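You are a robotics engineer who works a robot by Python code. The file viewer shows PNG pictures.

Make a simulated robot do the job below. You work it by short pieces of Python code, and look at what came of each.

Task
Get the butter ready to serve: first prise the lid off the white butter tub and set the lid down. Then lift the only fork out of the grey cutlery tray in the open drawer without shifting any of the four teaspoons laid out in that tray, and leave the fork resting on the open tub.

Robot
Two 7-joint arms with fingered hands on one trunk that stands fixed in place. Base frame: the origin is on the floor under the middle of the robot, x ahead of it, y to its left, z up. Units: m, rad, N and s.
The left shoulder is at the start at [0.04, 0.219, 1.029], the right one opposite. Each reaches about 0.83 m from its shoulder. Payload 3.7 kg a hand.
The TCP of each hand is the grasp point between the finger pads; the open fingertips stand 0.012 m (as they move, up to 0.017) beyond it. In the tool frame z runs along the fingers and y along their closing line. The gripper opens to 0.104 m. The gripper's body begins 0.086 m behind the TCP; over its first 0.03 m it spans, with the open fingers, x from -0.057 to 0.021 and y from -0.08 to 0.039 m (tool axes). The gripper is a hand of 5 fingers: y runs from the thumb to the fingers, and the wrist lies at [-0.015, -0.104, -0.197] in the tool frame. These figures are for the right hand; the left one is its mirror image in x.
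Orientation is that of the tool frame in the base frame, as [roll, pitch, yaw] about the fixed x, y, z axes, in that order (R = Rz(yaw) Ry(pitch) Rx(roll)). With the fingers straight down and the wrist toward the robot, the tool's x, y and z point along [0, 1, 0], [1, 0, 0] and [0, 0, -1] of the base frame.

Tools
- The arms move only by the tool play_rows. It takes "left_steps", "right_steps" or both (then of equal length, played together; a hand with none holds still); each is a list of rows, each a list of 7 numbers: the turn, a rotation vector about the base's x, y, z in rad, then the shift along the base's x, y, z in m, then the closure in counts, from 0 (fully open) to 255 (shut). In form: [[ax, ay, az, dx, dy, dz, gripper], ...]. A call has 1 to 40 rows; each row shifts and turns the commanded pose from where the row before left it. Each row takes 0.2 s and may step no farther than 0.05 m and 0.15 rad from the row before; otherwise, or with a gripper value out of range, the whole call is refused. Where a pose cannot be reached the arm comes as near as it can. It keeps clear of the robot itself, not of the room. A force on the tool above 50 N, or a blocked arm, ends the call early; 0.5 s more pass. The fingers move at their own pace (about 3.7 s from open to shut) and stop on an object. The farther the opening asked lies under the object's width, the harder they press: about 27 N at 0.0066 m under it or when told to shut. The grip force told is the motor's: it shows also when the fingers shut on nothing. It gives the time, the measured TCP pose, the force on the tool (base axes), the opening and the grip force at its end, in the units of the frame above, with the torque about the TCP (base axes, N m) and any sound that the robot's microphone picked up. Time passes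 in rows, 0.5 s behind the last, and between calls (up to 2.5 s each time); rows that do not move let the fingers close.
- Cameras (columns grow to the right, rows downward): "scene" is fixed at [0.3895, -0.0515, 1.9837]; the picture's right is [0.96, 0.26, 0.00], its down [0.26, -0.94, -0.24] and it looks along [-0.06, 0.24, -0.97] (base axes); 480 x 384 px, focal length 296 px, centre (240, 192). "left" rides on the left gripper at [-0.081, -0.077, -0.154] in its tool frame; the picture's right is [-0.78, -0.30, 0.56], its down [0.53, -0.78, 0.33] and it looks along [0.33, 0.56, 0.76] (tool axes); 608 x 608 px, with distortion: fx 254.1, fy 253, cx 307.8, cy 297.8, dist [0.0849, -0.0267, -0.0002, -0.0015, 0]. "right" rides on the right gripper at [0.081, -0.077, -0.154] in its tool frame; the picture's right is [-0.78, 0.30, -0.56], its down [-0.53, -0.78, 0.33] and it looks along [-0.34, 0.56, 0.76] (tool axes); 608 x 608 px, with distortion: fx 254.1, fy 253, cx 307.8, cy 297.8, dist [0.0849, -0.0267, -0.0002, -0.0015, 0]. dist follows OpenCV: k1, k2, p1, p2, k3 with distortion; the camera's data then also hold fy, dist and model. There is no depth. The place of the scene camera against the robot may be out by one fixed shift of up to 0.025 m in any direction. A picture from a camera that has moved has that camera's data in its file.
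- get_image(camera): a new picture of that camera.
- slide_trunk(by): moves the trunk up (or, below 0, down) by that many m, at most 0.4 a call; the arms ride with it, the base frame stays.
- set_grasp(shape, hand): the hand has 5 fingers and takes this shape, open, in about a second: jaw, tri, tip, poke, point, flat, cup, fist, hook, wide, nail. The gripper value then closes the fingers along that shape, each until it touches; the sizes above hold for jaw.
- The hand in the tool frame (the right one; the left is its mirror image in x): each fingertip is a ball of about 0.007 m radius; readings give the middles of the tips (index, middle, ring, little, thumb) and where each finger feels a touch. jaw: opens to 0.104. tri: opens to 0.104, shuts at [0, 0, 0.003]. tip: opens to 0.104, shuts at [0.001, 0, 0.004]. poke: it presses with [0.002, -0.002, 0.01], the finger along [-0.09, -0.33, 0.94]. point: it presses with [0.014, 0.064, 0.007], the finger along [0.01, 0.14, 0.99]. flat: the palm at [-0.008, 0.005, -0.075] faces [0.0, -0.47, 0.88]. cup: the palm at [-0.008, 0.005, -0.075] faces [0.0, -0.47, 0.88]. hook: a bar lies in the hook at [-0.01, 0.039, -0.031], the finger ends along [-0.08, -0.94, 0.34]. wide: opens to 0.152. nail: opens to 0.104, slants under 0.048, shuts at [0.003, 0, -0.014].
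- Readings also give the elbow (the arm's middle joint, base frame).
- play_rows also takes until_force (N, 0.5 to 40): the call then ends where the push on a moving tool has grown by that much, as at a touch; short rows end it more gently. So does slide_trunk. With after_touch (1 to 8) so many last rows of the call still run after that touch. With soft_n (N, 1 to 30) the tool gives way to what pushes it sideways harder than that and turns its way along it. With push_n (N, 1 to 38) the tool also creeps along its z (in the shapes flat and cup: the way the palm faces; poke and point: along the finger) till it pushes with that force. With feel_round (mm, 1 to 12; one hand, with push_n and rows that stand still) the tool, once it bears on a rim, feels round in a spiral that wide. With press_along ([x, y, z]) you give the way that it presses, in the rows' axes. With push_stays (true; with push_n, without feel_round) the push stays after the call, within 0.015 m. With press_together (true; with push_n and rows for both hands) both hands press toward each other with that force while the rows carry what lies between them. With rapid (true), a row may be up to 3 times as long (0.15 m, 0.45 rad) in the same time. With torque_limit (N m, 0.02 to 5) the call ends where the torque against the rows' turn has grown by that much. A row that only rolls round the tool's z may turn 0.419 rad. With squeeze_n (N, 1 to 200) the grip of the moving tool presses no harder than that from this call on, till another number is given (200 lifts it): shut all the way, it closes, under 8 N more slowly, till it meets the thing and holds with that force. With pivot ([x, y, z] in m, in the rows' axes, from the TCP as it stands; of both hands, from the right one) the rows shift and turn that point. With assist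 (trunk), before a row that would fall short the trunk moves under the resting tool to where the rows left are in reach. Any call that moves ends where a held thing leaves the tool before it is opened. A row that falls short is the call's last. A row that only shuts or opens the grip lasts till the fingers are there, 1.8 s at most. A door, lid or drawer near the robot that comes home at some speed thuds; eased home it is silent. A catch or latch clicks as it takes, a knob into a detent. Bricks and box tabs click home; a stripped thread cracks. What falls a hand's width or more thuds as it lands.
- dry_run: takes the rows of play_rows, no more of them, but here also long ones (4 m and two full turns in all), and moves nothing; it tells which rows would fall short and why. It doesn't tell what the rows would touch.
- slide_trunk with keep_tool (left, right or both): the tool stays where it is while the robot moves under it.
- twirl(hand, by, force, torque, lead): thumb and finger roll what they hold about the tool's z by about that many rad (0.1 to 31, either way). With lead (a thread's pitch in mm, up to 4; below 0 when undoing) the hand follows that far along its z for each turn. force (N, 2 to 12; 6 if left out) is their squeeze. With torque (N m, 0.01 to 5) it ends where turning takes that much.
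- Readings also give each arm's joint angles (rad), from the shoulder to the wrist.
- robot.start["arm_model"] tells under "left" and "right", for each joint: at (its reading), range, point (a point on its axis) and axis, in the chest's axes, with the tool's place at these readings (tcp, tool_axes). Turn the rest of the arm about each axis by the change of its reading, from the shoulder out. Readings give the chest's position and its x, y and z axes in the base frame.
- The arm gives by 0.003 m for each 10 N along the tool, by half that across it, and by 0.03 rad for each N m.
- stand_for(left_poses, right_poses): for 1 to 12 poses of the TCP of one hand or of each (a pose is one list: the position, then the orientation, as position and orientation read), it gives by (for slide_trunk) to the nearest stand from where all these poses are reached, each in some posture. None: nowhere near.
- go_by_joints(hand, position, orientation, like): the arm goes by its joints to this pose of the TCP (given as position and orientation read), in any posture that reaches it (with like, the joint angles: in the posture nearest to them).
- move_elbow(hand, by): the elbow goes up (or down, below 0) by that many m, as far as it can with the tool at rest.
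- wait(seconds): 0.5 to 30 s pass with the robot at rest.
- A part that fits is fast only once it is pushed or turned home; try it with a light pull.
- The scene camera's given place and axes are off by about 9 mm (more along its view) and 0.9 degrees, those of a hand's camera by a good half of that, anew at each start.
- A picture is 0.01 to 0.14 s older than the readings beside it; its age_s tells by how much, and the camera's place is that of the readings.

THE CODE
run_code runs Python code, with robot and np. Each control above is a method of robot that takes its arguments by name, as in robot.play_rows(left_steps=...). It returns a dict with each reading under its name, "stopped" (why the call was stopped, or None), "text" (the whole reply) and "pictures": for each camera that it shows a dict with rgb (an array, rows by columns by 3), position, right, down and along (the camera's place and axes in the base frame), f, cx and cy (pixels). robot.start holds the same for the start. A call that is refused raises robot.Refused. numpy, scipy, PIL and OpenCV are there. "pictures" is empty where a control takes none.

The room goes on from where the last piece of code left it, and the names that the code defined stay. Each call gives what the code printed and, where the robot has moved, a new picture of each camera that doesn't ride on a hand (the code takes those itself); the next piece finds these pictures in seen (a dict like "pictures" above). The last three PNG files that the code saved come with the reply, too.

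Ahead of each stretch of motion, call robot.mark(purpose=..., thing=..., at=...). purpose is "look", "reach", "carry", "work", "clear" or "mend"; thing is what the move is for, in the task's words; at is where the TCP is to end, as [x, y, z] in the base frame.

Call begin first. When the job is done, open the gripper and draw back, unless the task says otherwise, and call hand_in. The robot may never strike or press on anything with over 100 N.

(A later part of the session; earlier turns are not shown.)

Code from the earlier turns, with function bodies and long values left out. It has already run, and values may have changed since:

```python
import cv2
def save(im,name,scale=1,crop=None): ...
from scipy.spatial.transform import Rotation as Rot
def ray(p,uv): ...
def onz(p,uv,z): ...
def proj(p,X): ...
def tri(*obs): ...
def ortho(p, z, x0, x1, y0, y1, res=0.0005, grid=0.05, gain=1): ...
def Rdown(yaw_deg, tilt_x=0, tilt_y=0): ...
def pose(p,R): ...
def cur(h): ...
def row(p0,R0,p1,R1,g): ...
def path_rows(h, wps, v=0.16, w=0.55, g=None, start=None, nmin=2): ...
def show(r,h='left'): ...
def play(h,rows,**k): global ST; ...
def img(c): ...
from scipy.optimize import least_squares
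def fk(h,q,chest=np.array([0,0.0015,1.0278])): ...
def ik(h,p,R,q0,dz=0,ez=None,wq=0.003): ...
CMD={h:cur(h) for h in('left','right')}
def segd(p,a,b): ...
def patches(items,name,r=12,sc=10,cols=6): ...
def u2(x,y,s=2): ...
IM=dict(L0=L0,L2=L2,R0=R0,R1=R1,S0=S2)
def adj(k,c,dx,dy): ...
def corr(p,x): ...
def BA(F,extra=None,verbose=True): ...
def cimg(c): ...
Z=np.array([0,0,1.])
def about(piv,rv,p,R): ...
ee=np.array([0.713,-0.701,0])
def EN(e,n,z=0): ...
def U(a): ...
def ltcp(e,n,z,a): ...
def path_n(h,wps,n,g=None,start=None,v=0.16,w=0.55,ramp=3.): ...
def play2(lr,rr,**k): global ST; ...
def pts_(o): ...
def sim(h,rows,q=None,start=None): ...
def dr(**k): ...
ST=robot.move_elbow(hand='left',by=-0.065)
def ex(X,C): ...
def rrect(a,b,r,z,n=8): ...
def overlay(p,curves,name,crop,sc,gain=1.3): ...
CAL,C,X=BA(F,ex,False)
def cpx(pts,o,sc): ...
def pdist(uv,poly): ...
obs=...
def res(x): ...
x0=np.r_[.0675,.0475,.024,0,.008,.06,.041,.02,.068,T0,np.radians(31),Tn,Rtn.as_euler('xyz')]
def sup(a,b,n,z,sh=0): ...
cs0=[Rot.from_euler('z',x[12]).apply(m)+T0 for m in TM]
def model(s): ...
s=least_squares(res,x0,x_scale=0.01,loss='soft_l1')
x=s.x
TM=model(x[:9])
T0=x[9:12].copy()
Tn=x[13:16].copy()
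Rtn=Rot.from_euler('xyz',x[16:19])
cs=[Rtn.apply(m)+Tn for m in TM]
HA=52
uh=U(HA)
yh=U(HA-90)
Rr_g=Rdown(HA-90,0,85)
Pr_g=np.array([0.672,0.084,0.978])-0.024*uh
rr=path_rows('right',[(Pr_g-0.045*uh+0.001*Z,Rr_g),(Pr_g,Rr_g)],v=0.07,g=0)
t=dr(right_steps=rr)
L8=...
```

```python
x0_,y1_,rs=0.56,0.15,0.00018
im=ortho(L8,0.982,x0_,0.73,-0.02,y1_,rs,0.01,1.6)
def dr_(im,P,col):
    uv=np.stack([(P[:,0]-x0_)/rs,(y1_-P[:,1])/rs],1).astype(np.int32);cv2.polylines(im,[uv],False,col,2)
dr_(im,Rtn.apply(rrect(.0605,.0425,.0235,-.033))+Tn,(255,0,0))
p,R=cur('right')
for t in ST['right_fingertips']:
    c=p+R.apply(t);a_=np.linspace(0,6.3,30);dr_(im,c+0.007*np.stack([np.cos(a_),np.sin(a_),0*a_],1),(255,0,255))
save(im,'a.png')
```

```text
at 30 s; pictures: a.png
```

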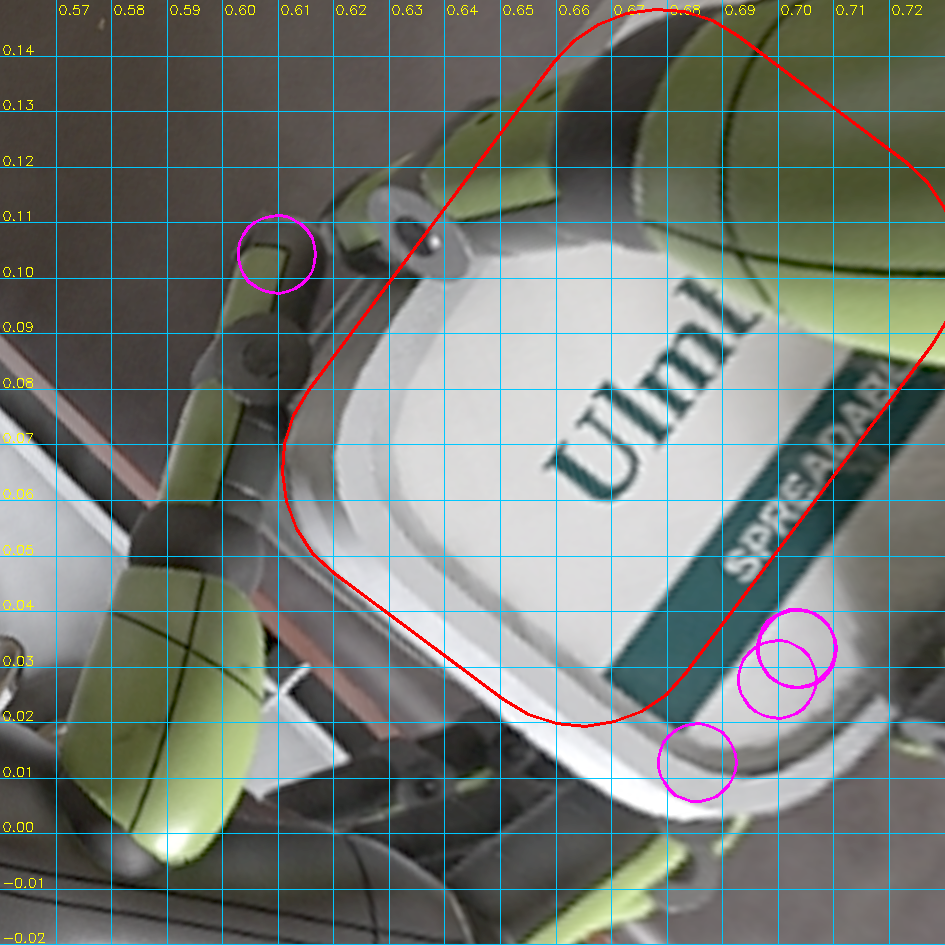

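```python
d=-0.006*uh-0.003*yh-0.001*Z
rr=[[0,0,0,*map(float,d),0]]+[[0,0,0,0,0,0,255]]*4
r=play('right',rr,squeeze_n=25);print(ST['left_ft_force'],ST.get('left_mean force'),ST['left_position'],ST['left_touch'])
L9=cimg('left');R9=cimg('right');save(L9,'a.png',3,(180,160,560,500));save(R9,'b.png',3,(140,180,480,520))
```

```text
t: 31.6
right_position: [0.651, 0.0626, 0.9783]
right_orientation: [3.105, -1.48, 0.945]
right_ft_force: [-1.3, -0.1, -1.0]
right_mean force: [-0.88, 0.51, 0.07]
right_moment: [-0.02, -0.05, 0.01]
right_opening: 0.0744
right_grasp_force: 24.6
right_shape: jaw
right_fingertips: [[0.006, 0.0474, 0.0034], [-0.0115, 0.0459, 0.0038], [-0.0284, 0.0441, -0.0002], [-0.0432, 0.043, -0.0121], [-0.0001, -0.0448, 0.0031]]
right_touch: [[0.0061, 0.0429, 0.0038], [-0.0114, 0.0414, 0.0044], [-0.0276, 0.0387, 0.0007], -, [0.0002, -0.0403, 0.0034]]
right_joint angles: [1.299, 0.22, -1.941, 1.367, -0.419, -1.018, -2.695]
right_elbow: [0.3411, -0.267, 1.1211]
right joints allow a turn about the tool's z of: [1.571, -1.92]
trunk travel left (down, up): [-0.446, 0.025]
chest position: [0.0048, -0.001, 1.2092]
[2.1, -0.9, -3.3] [0.62, 0.09, -3.19] [0.655, 0.0688, 1.0097] [[-0.0072, 0.0498, -0.0041], [0.0106, 0.0503, 0.0017], [0.0267, 0.0495, 0.0002], None, [-0.0004, -0.0449, -0.0069]]
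at 32 s; pictures: scene, a.png, b.png
```

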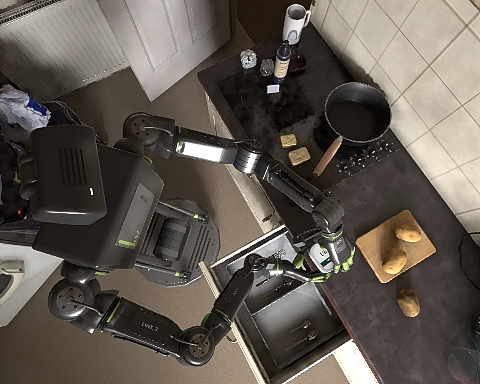

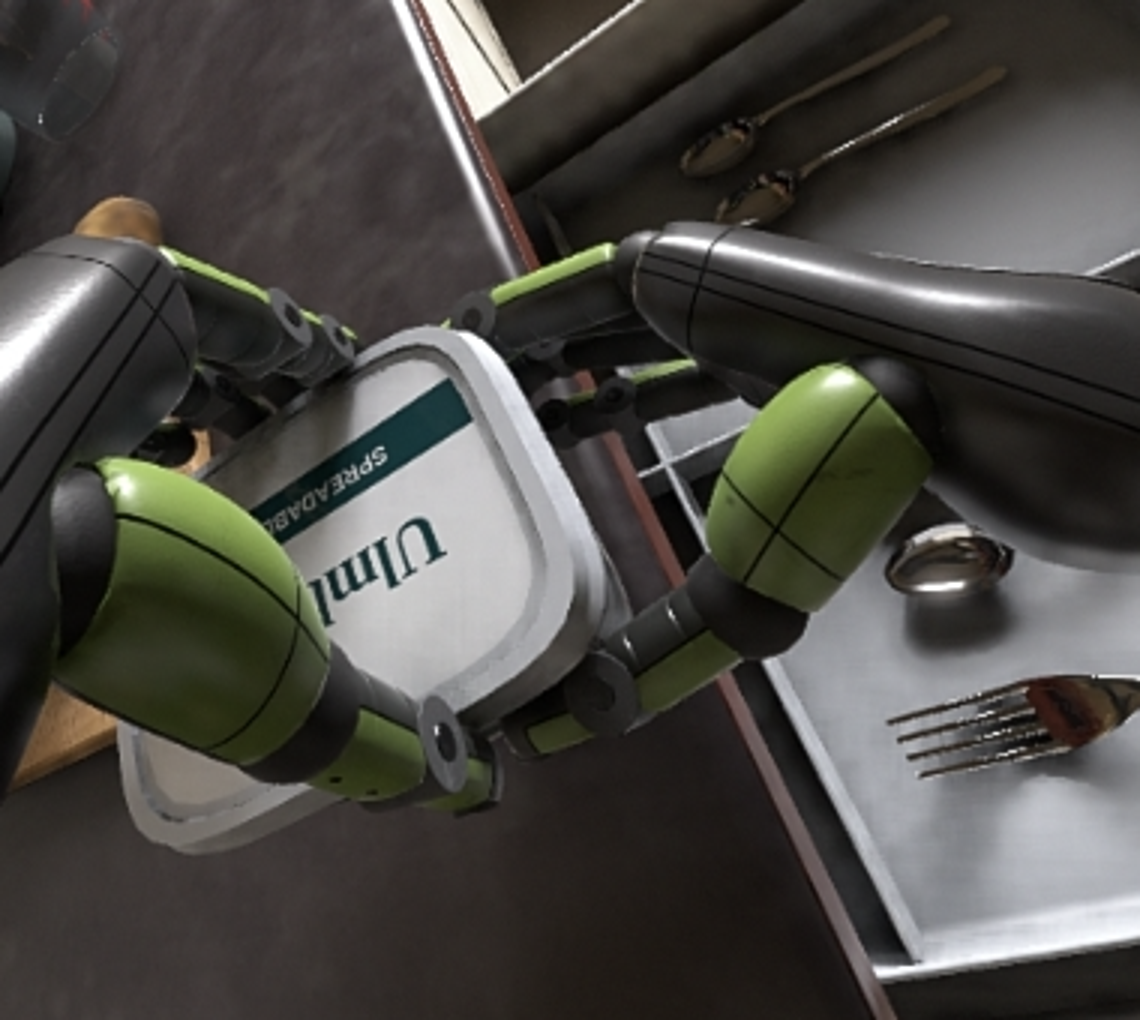

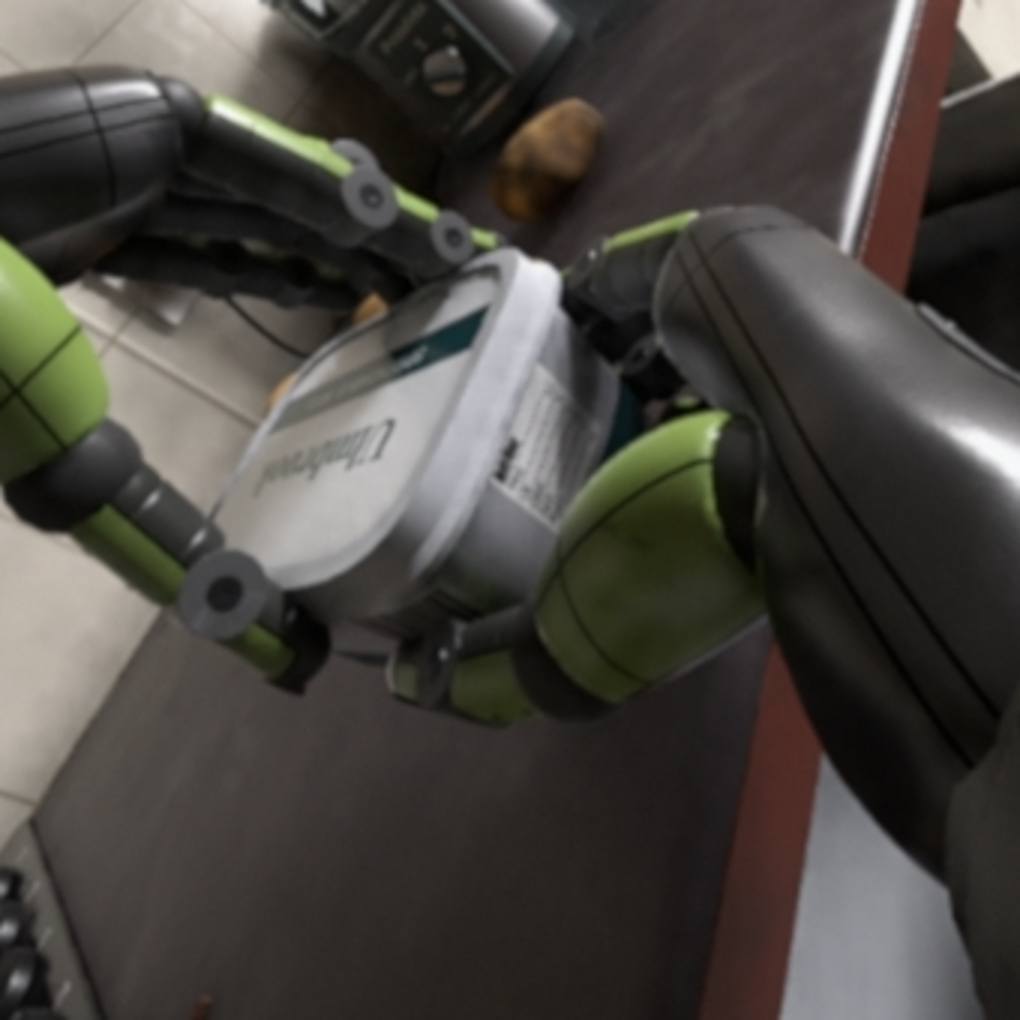

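```python
CMD['left']=cur('left');Ph,Rh=CMD['left'];PRh,RRh=cur('right')
ax=np.cross(yh,Z)   # turning about this lifts the finger side
Pp=Ph+0.011*Z;Rp=Rot.from_rotvec(0.07*ax+0.03*np.cross(Z,uh))*Rh
robot.mark(purpose='work',thing='lid of the white butter tub',at=[float(v) for v in Pp])
lr=path_n('left',[(Pp,Rp)],7,255,ramp=1.)
r=play('left',lr,squeeze_n=24);show(r,'right')
L10=cimg('left');R10=cimg('right');save(L10,'a.png',3,(180,160,560,500));save(R10,'b.png',3,(140,180,480,520))
```

```text
t: 33.3
left_position: [0.6522, 0.0706, 1.0213]
left_orientation: [3.065, 0.024, 0.877]
left_ft_force: [0.2, 0.1, -0.1]
left_moment: [0.01, 0.02, 0.01]
left_opening: 0.0966
left_grasp_force: 24.0
left_shape: wide
left_fingertips: [[-0.0056, 0.0576, 0.003], [0.0118, 0.0548, 0.0045], [0.028, 0.0553, 0.0004], [0.0435, 0.0509, -0.0157], [-0.0007, -0.0498, 0.004]]
left_touch: [[-0.0065, 0.0528, -0.0052], [0.011, 0.0501, 0.0023], [0.0277, 0.0516, -0.0002], -, [-0.0012, -0.0442, -0.0058]]
left_joint angles: [1.166, 0.265, -0.714, 1.164, 0.958, -1.293, -0.122]
left_elbow: [0.331, 0.295, 1.0996]
left joints allow a turn about the tool's z of: [0.698, -1.92]
trunk travel left (down, up): [-0.446, 0.025]
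chest position: [0.0055, 0.0006, 1.2086]
heard: pop
t: 33.3
right_position: [0.65, 0.0628, 0.9769]
right_orientation: [3.106, -1.472, 0.946]
right_ft_force: [-0.3, -0.1, -0.8]
right_moment: [-0.11, 0.05, -0.01]
right_opening: 0.0744
right_grasp_force: 25.3
right_shape: jaw
right_fingertips: [[0.005, 0.0471, 0.0043], [-0.0117, 0.0463, 0.0041], [-0.0284, 0.0441, -0.0002], [-0.0432, 0.043, -0.0121], [-0.0013, -0.0451, 0.0025]]
right_touch: [[0.0056, 0.0425, 0.0044], [-0.0112, 0.0417, 0.0038], [-0.0275, 0.039, -0.0004], -, [0.0, -0.0393, 0.0026]]
right_joint angles: [1.299, 0.218, -1.943, 1.365, -0.414, -1.016, -2.697]
right_elbow: [0.3411, -0.267, 1.1211]
trunk travel left (down, up): [-0.446, 0.025]
chest position: [0.0055, 0.0006, 1.2086]
heard: pop
at 33 s; pictures: scene, a.png, b.png
```

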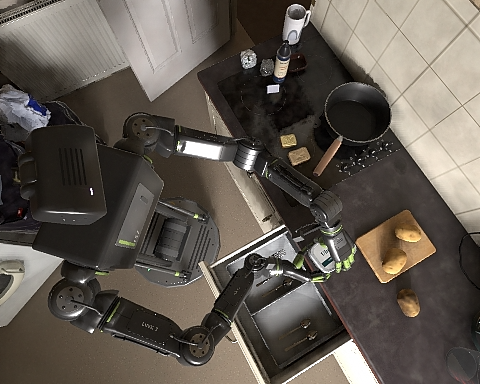

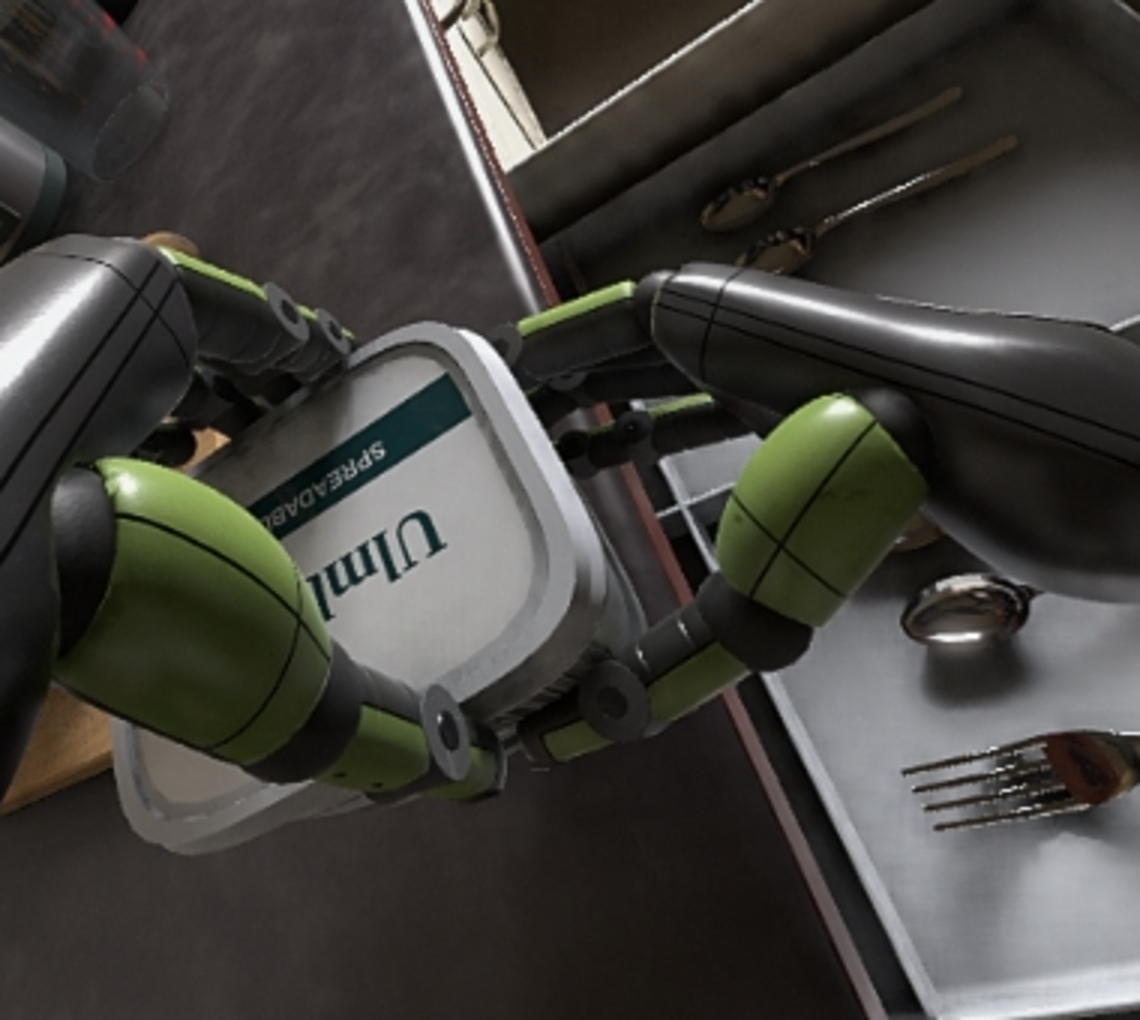

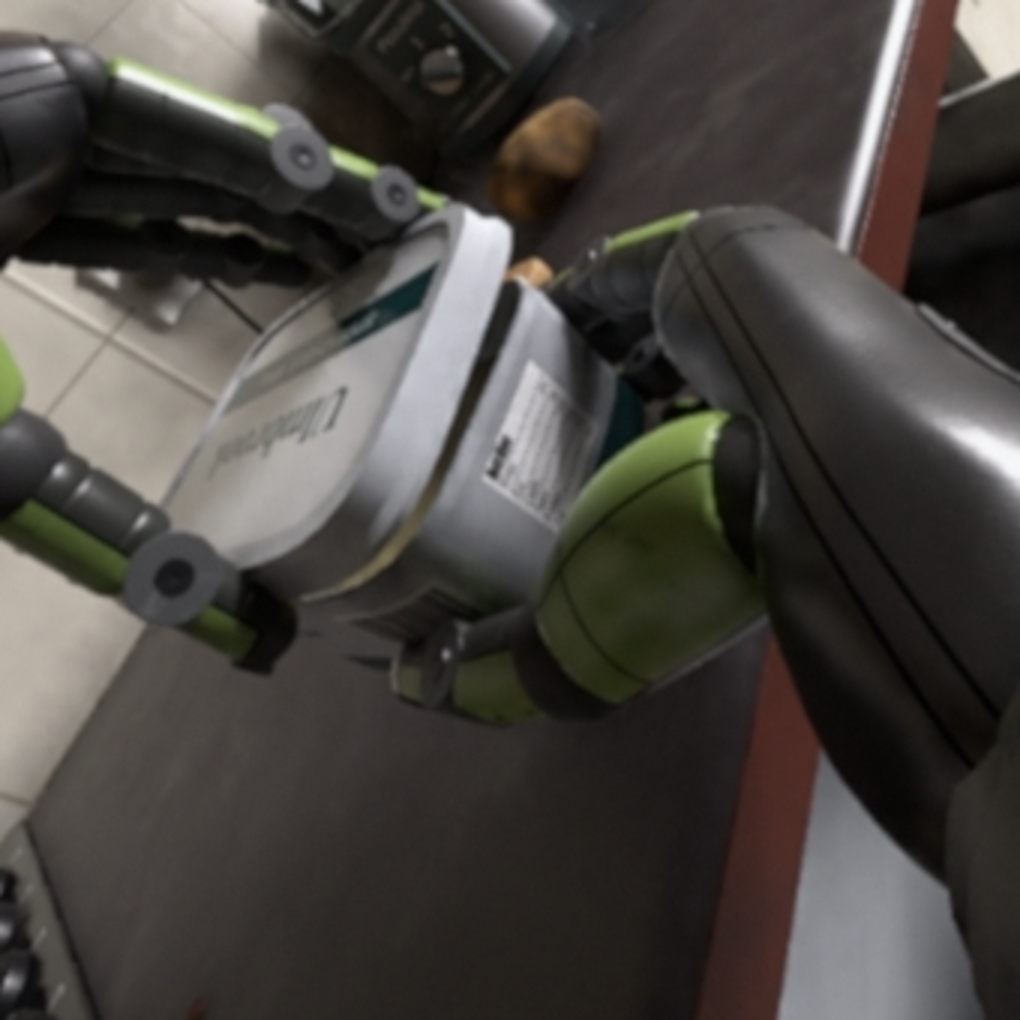

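```python
Pl,Rl_=ltcp(0.10,0.115,0.934,52)
robot.mark(purpose='carry',thing='lid of the white butter tub',at=[float(v) for v in Pl-0.009*Z])
CMD['right']=cur('right')
lw=[ltcp(0.168,0.07,1.036,51),ltcp(0.11,0.11,1.025,52),ltcp(0.10,0.115,0.985,52),(Pl,Rl_)]
N=14
lr=path_n('left',lw,N,255,ramp=2.5)
rr=[[0]*6+[255]]+path_n('right',[(CMD['right'][0]+0.085*ee,CMD['right'][1])],7,255,ramp=2.5)+[[0]*6+[255]]*6
pl=CMD['left'][0].copy();pr=CMD['right'][0].copy()
for a_,b_ in zip(lr,rr):
    pl+=a_[3:6];pr+=b_[3:6];print(round((pr-pl)@ee,3),round(pl[2],3),end=' | ')
t=dr(left_steps=lr,right_steps=rr);print(t)
if t.startswith('every'):
    r=play2(lr,rr)
    if not r['stopped']:
        r=play('left',[[0,0,0,0,0,-0.0025,255]]*6,until_force=2.5)
    L11=cimg('left');R11=cimg('right');save(L11,'a.png',2);save(R11,'b.png',2)
```

```text
0.003 1.025 | 0.014 1.033 | 0.037 1.036 | 0.068 1.035 | 0.101 1.032 | 0.131 1.029 | 0.152 1.025 | 0.162 1.015 | 0.166 0.997 | 0.167 0.98 | 0.167 0.965 | 0.167 0.949 | 0.167 0.938 | 0.167 0.934 | every row is in reach
left 
t: 37.2
left_position: [0.6348, 0.1682, 0.9355]
left_orientation: [3.138, -0.005, 0.911]
left_ft_force: [0.0, -0.1, -0.4]
left_moment: [0.0, -0.01, 0.01]
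left_opening: 0.0967
left_grasp_force: 24.7
left_shape: wide
left_fingertips: [[-0.0056, 0.0576, 0.003], [0.0116, 0.054, 0.0051], [0.028, 0.0553, 0.0004], [0.0435, 0.0509, -0.0157], [0.0002, -0.0497, 0.0034]]
left_touch: [[-0.0063, 0.051, -0.0053], [0.0114, 0.0501, 0.0017], [0.0287, 0.051, 0.0], -, [-0.0001, -0.0432, -0.0063]]
left_joint angles: [0.977, 0.445, -0.674, 1.236, 0.979, -1.244, -0.241]
left_elbow: [0.2902, 0.3452, 1.0588]
right_position: [0.7108, 0.0033, 0.9771]
right_orientation: [3.106, -1.472, 0.946]
right_ft_force: [-0.8, 0.4, 0.4]
right_moment: [-0.07, 0.09, 0.0]
right_opening: 0.0744
right_grasp_force: 24.6
right_shape: jaw
right_fingertips: [[0.005, 0.0471, 0.0043], [-0.0117, 0.0463, 0.0041], [-0.0284, 0.0441, -0.0002], [-0.0432, 0.043, -0.0121], [-0.0013, -0.0451, 0.0025]]
right_touch: [[0.0059, 0.0427, 0.0043], [-0.0102, 0.0417, 0.0033], [-0.0268, 0.0389, -0.0003], -, [0.0001, -0.0396, 0.0029]]
right_joint angles: [1.312, 0.279, -1.936, 1.171, -0.513, -0.785, -2.559]
right_elbow: [0.3386, -0.2875, 1.124]
left joints allow a turn about the tool's z of: [0.873, -2.269]
right joints allow a turn about the tool's z of: [1.047, -1.047]
trunk travel left (down, up): [-0.446, 0.025]
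chest position: [0.0056, 0.0007, 1.2086]
t: 38.9
left_position: [0.6346, 0.1655, 0.9226]
left_orientation: [3.137, -0.007, 0.911]
left_ft_force: [0.2, 0.2, 1.8]
left_moment: [-0.07, -0.08, 0.0]
left_opening: 0.0966
left_grasp_force: 24.3
left_shape: wide
left_fingertips: [[-0.0056, 0.0576, 0.003], [0.0116, 0.054, 0.0051], [0.028, 0.0553, 0.0004], [0.0435, 0.0509, -0.0157], [0.0002, -0.0497, 0.0034]]
left_touch: [[-0.0054, 0.0509, -0.0055], [0.0109, 0.0511, 0.0032], [0.0281, 0.0512, -0.0004], -, [-0.0008, -0.0439, -0.0062]]
left_joint angles: [0.956, 0.44, -0.677, 1.223, 0.97, -1.213, -0.253]
left_elbow: [0.2873, 0.3437, 1.0524]
left joints allow a turn about the tool's z of: [0.698, -2.269]
trunk travel left (down, up): [-0.446, 0.025]
chest position: [0.0052, 0.0006, 1.2086]
at 39 s; pictures: scene, a.png, b.png
```

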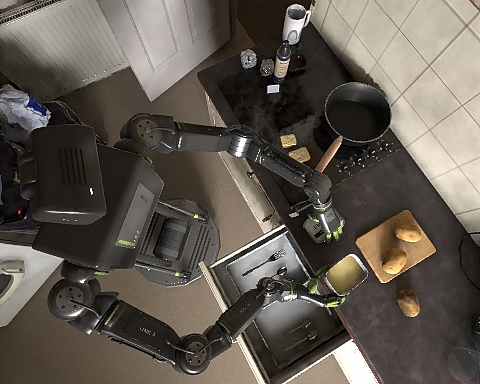

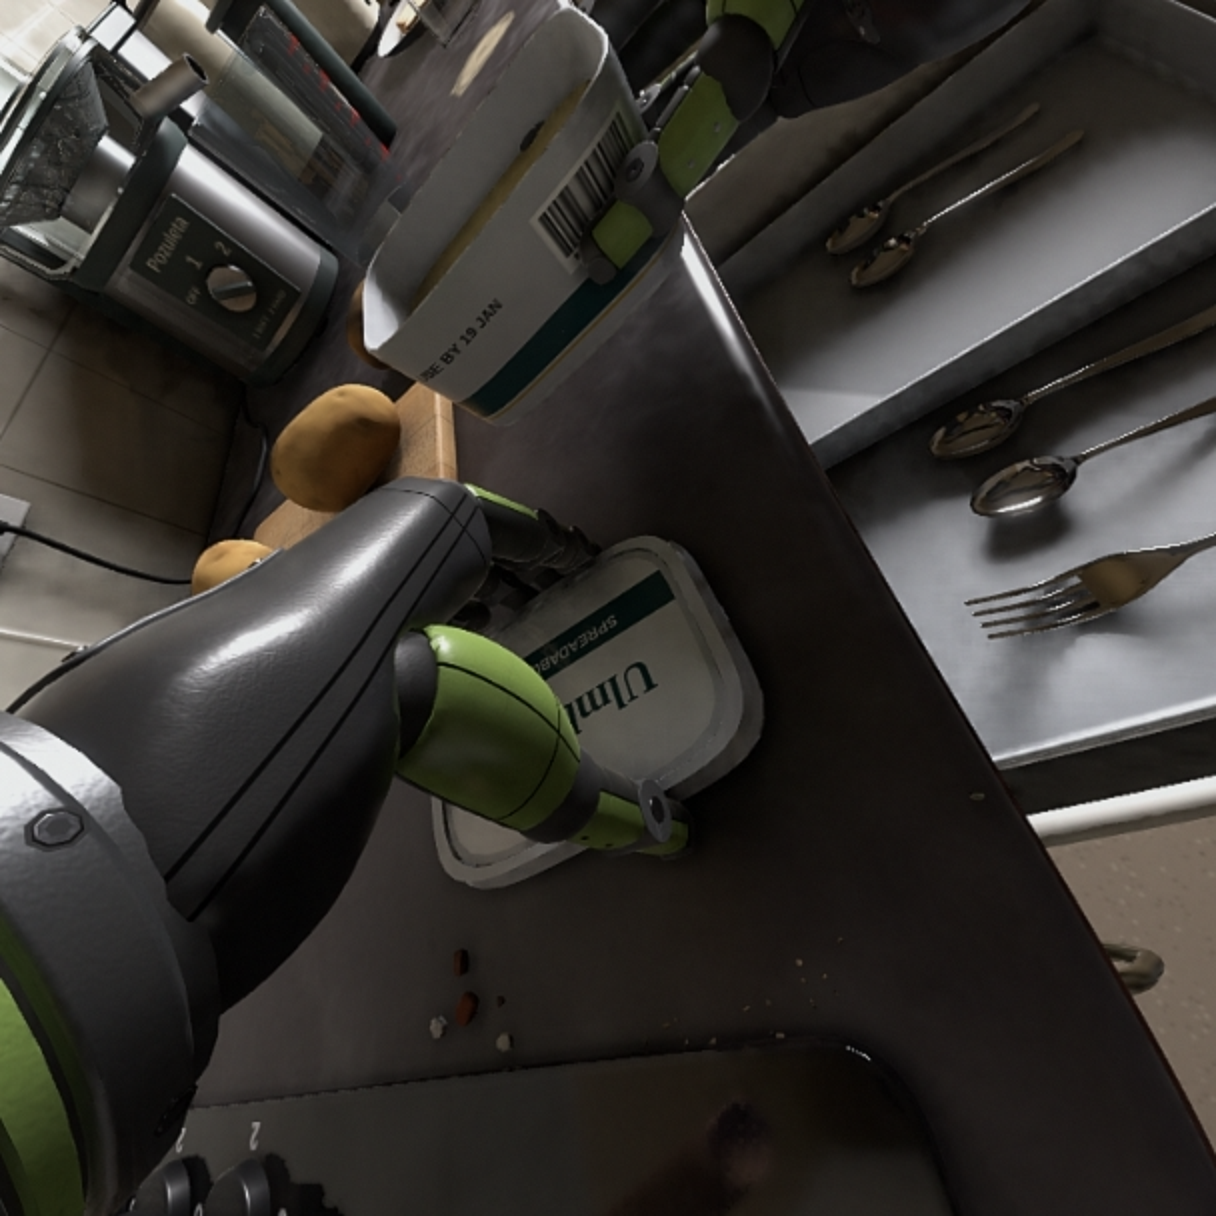

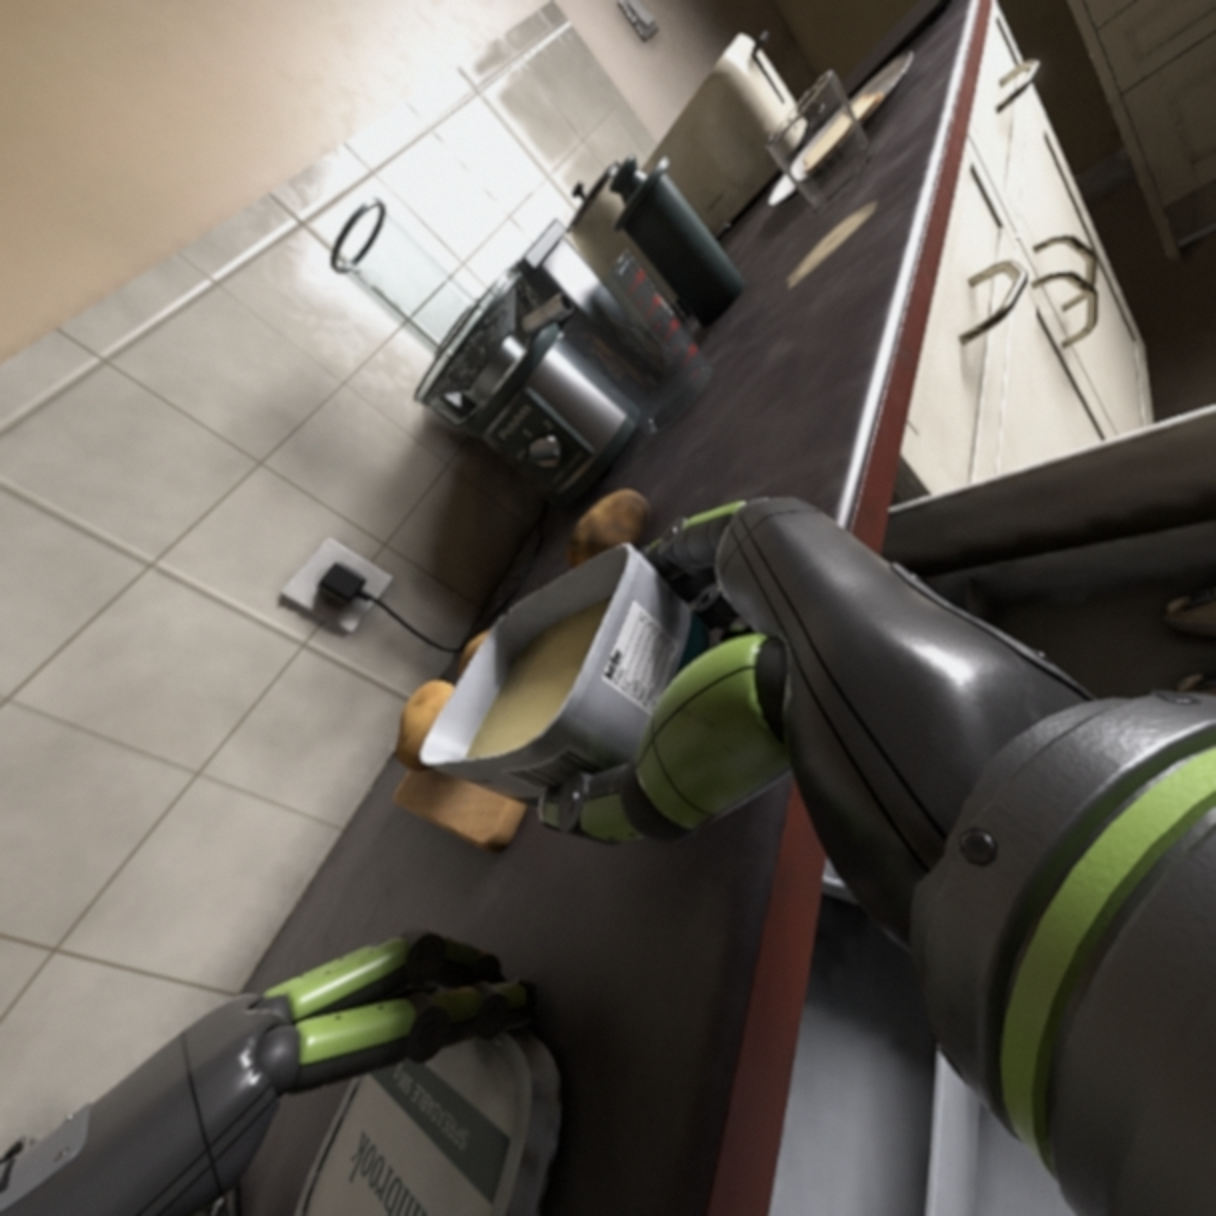

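```python
IM['L11']=img('left');IM['R11']=img('right');S11=cimg('scene')
ob=[(L11,cpx([(363,340),(364,285),(385,240),(450,143),(530,35),(565,5),(600,25),(606,55),(570,118),(490,218),(420,310),(385,348)],(0,0),2)),
    (R11,cpx([(422,757),(432,725),(470,660),(505,610),(570,570),(625,546),(624,570),(595,635),(560,705),(525,745),(480,759)],(0,0),2))]
def res2(x):
    P=Rot.from_euler('xyz',x[3:6]).apply(rrect(x[6],x[7],x[8],0))+x[:3]
    return np.concatenate([pdist(uv,proj(p,P)) for p,uv in ob])
s=least_squares(res2,np.r_[Tn+0.085*ee-0.003*Z,0,0,np.radians(52),.063,.0445,.024],x_scale=0.01);x=s.x
print(x[:3],np.degrees(x[3:6]),x[6:],np.sqrt((s.fun**2).mean()))
RIM=rrect(*x[6:],0);Trim=x[:3].copy();Rrim=Rot.from_euler('xyz',x[3:6]);P=Rrim.apply(RIM)+Trim
overlay(L11,[P],'a.png',(160,0,380,220),4);overlay(R11,[P],'b.png',(190,250,390,450),4);overlay(S11,[P],'c.png',(290,200,390,320),8)
```

```text
[0.7324 0.0267 1.0058] [ 0.744   2.1347 52.4302] [0.0638 0.0435 0.0244] 1.0555764291473035
at 39 s; pictures: a.png, b.png, c.png
```

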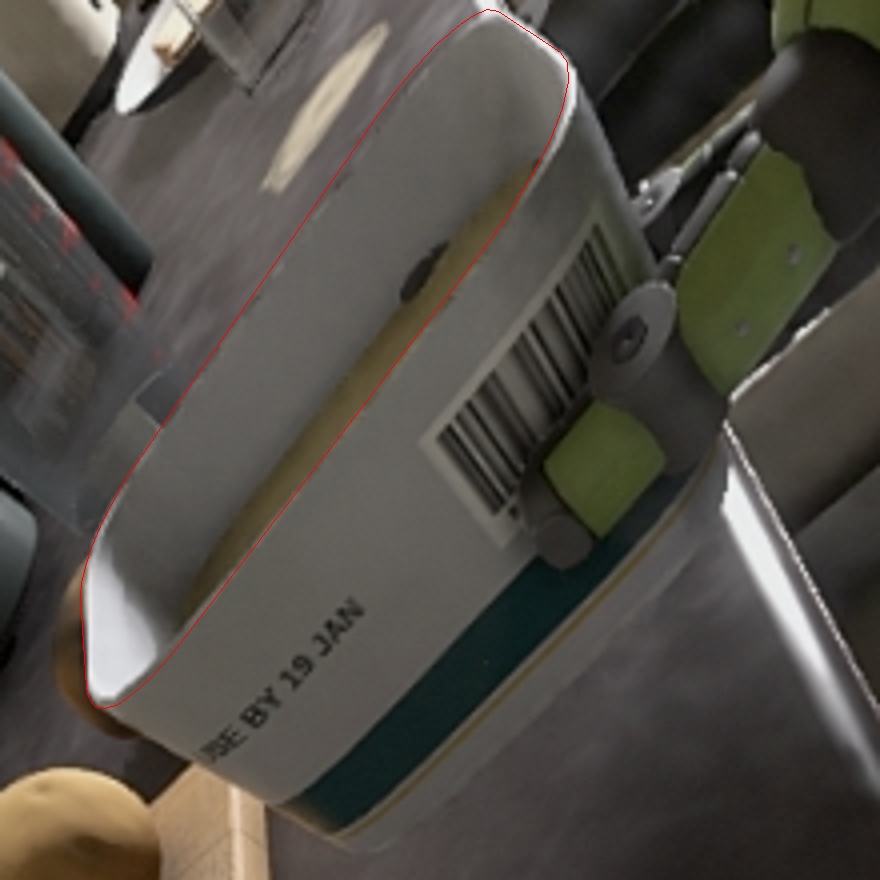

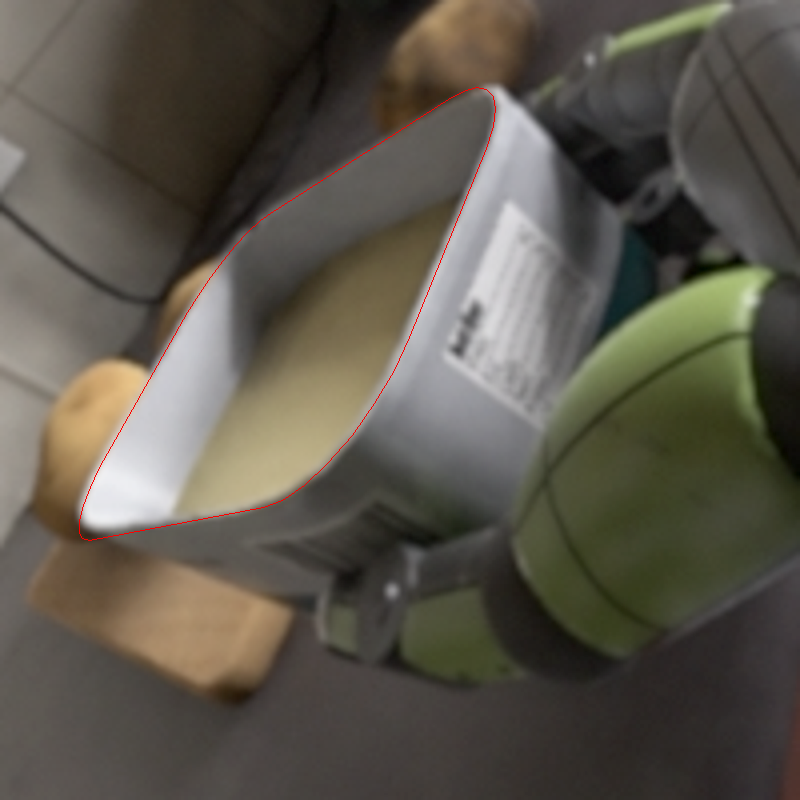

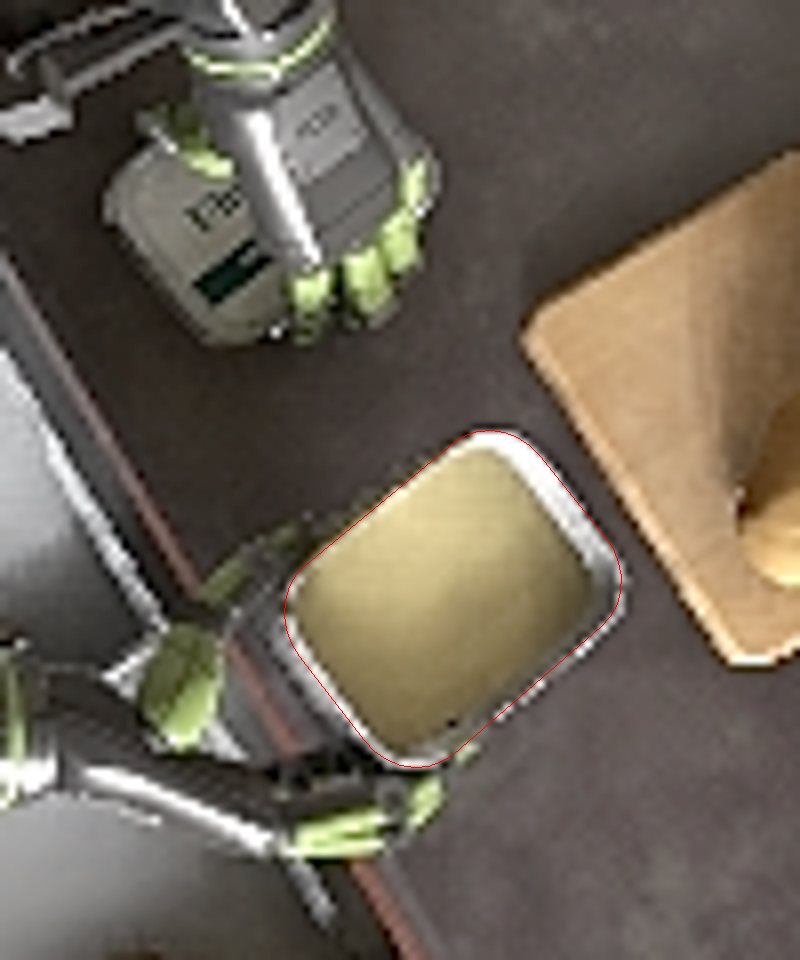

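```python
back=-0.065*ee
Pt=Trim+back-0.002*uh-0.001*yh;Pt[2]=0.998;Rt_=Rdown(52.4-90)
Rt_=Rot.from_rotvec(np.radians(1.5)*np.cross(Z,uh))*Rt_
pl=CMD['left'][0]
robot.mark(purpose='clear',thing='lid of the white butter tub',at=[float(v) for v in pl+0.001*Z])
r=play('left',[[0,0,0,0,0,0.0005,58],[0,0,0,0,0,0,58]])
robot.mark(purpose='reach',thing='white butter tub',at=[float(v) for v in Pt])
lw=[(pl+0.08*Z,Rt_),(pl+0.112*Z+0.25*(Pt-pl)*[1,1,0],Rt_),(Pt+0.04*Z-0.12*(Pt-pl)*[1,1,0],Rt_),(Pt+0.022*Z,Rt_),(Pt,Rt_)]
N=15
lr=path_n('left',lw,N,58,ramp=3)
rr=[[0]*6+[255]]*6+path_n('right',[(CMD['right'][0]+back,CMD['right'][1])],5,255,ramp=2)+[[0]*6+[255]]*4
p1=CMD['left'][0].copy();p2=Trim.copy()
for a_,b_ in zip(lr,rr):
    p1+=a_[3:6];p2+=b_[3:6];print(round((p2-p1)@yh,3),round(p1[2],3),end=' | ')
t=dr(left_steps=lr,right_steps=rr);print(t)
if t.startswith('every') and ST['left_opening']>0.11:
    r=play2(lr,rr)
    L12=cimg('left');R12=cimg('right');save(L12,'a.png',2);save(R12,'b.png',2)
```

```text
t: 40.9
left_position: [0.6337, 0.1669, 0.9192]
left_orientation: [3.139, -0.006, 0.911]
left_ft_force: [0.2, -0.2, 0.7]
left_moment: [-0.03, 0.01, -0.01]
left_opening: 0.1175
left_grasp_force: 0.0
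left_shape: wide
left_fingertips: [[-0.0065, 0.0653, -0.0003], [0.0109, 0.0653, 0.0004], [0.0273, 0.0656, -0.0032], [0.0431, 0.0625, -0.0238], [-0.0002, -0.066, -0.0017]]
left_joint angles: [0.956, 0.438, -0.677, 1.216, 0.972, -1.213, -0.257]
left_elbow: [0.2873, 0.3437, 1.0524]
left joints allow a turn about the tool's z of: [0.698, -2.269]
trunk travel left (down, up): [-0.446, 0.025]
chest position: [0.0056, 0.0007, 1.2086]
0.163 0.928 | 0.163 0.94 | 0.163 0.958 | 0.163 0.976 | 0.163 0.994 | 0.161 1.011 | 0.143 1.028 | 0.112 1.035 | 0.076 1.037 | 0.041 1.038 | 0.017 1.038 | 0.004 1.03 | 0.001 1.013 | 0.001 1.003 | 0.001 0.998 | every row is in reach
left 
t: 44.3
left_position: [0.6848, 0.0723, 0.9944]
left_orientation: [-3.136, 0.034, 0.911]
left_ft_force: [0.6, 0.5, -0.4]
left_moment: [-0.01, 0.01, 0.0]
left_opening: 0.1175
left_grasp_force: 0.2
left_shape: wide
left_fingertips: [[-0.0065, 0.0653, -0.0003], [0.0109, 0.0653, 0.0004], [0.0273, 0.0656, -0.0032], [0.0431, 0.0625, -0.0238], [-0.0002, -0.066, -0.0017]]
left_joint angles: [1.246, 0.145, -0.71, 0.829, 0.935, -1.251, -0.244]
left_elbow: [0.3442, 0.2515, 1.1233]
right_position: [0.6633, 0.0474, 0.9775]
right_orientation: [3.091, -1.475, 0.958]
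right_ft_force: [-0.2, -0.3, -0.1]
right_moment: [-0.06, 0.06, 0.02]
right_opening: 0.0745
right_grasp_force: 24.6
right_shape: jaw
right_fingertips: [[0.0053, 0.0468, 0.0039], [-0.0112, 0.0459, 0.0039], [-0.0284, 0.0427, -0.0002], [-0.0432, 0.043, -0.0121], [-0.0007, -0.0448, 0.0029]]
right_touch: [[0.0059, 0.0436, 0.0029], [-0.0114, 0.0404, 0.0044], [-0.0272, 0.0386, 0.0007], -, [-0.0004, -0.0403, 0.003]]
right_joint angles: [1.3, 0.243, -1.934, 1.335, -0.435, -0.965, -2.677]
right_elbow: [0.3395, -0.277, 1.1221]
left joints allow a turn about the tool's z of: [0.349, -1.571]
right joints allow a turn about the tool's z of: [1.396, -1.571]
trunk travel left (down, up): [-0.446, 0.025]
chest position: [0.0058, 0.0003, 1.2086]
at 44 s; pictures: scene, a.png, b.png
```

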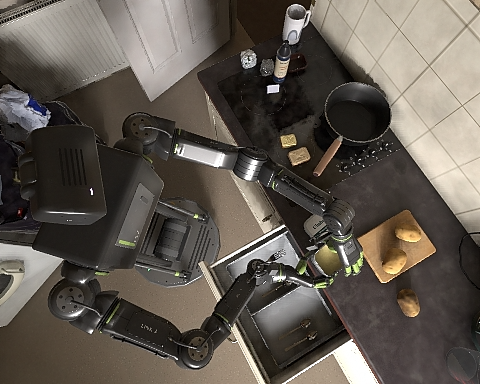

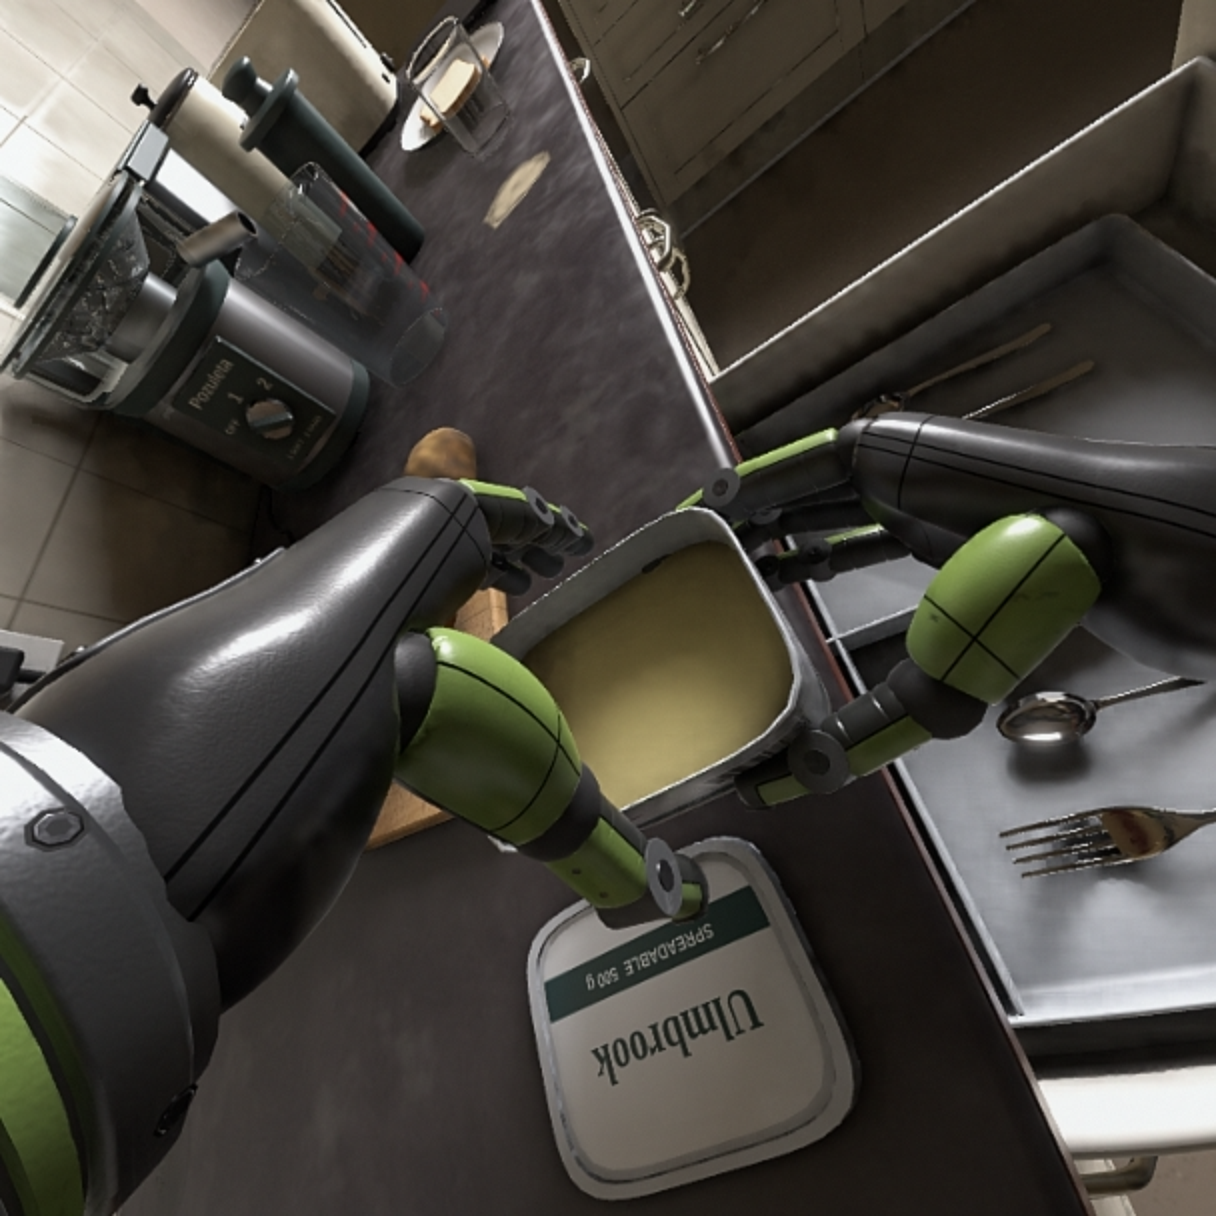

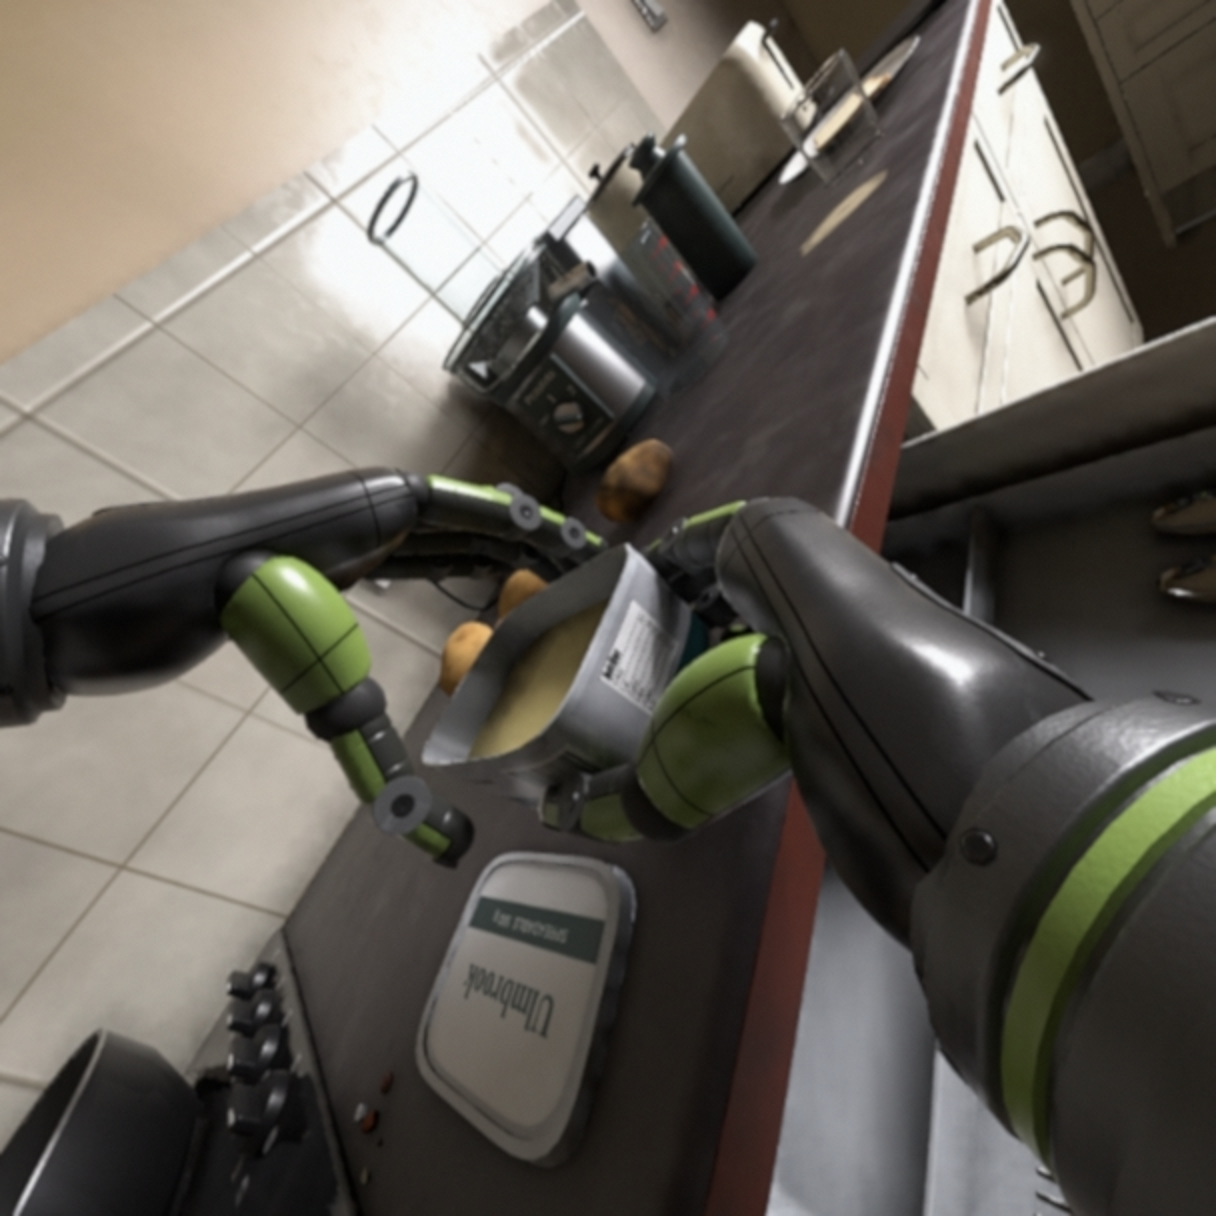

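```python
r=play('left',[[0,0,0,0,0,0.002,255]]+[[0]*6+[255]]*4,squeeze_n=16);print(ST['right_ft_force'],ST['right_touch'])
L13=cimg('left');R13=cimg('right');save(L13,'a.png',3,(180,160,560,500));save(R13,'b.png',3,(140,180,480,520))
```

```text
t: 45.9
left_position: [0.6832, 0.0714, 0.9991]
left_orientation: [-3.136, 0.034, 0.911]
left_ft_force: [0.3, -0.1, -0.4]
left_mean force: [0.32, -0.15, 0.16]
left_moment: [-0.03, 0.01, -0.04]
left_opening: 0.0842
left_grasp_force: 16.1
left_shape: wide
left_fingertips: [[-0.0055, 0.0487, 0.0034], [0.0106, 0.0505, 0.0041], [0.0265, 0.0489, 0.0003], [0.0432, 0.0456, -0.0126], [-0.0016, -0.0501, 0.0026]]
left_touch: [[-0.0057, 0.0441, -0.0023], [0.0105, 0.0442, 0.0034], [0.0277, 0.0442, -0.0015], -, [-0.0014, -0.0445, -0.0061]]
left_joint angles: [1.25, 0.145, -0.709, 0.829, 0.935, -1.257, -0.244]
left_elbow: [0.3438, 0.2496, 1.1231]
left joints allow a turn about the tool's z of: [0.349, -1.571]
trunk travel left (down, up): [-0.446, 0.025]
chest position: [0.0057, 0.0003, 1.2086]
[-0.3, -0.2, 0.1] [[0.0058, 0.0426, 0.0042], [-0.0107, 0.0407, 0.0039], [-0.0265, 0.0393, 0.0006], None, [-0.0005, -0.0401, 0.0028]]
at 46 s; pictures: scene, a.png, b.png
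```

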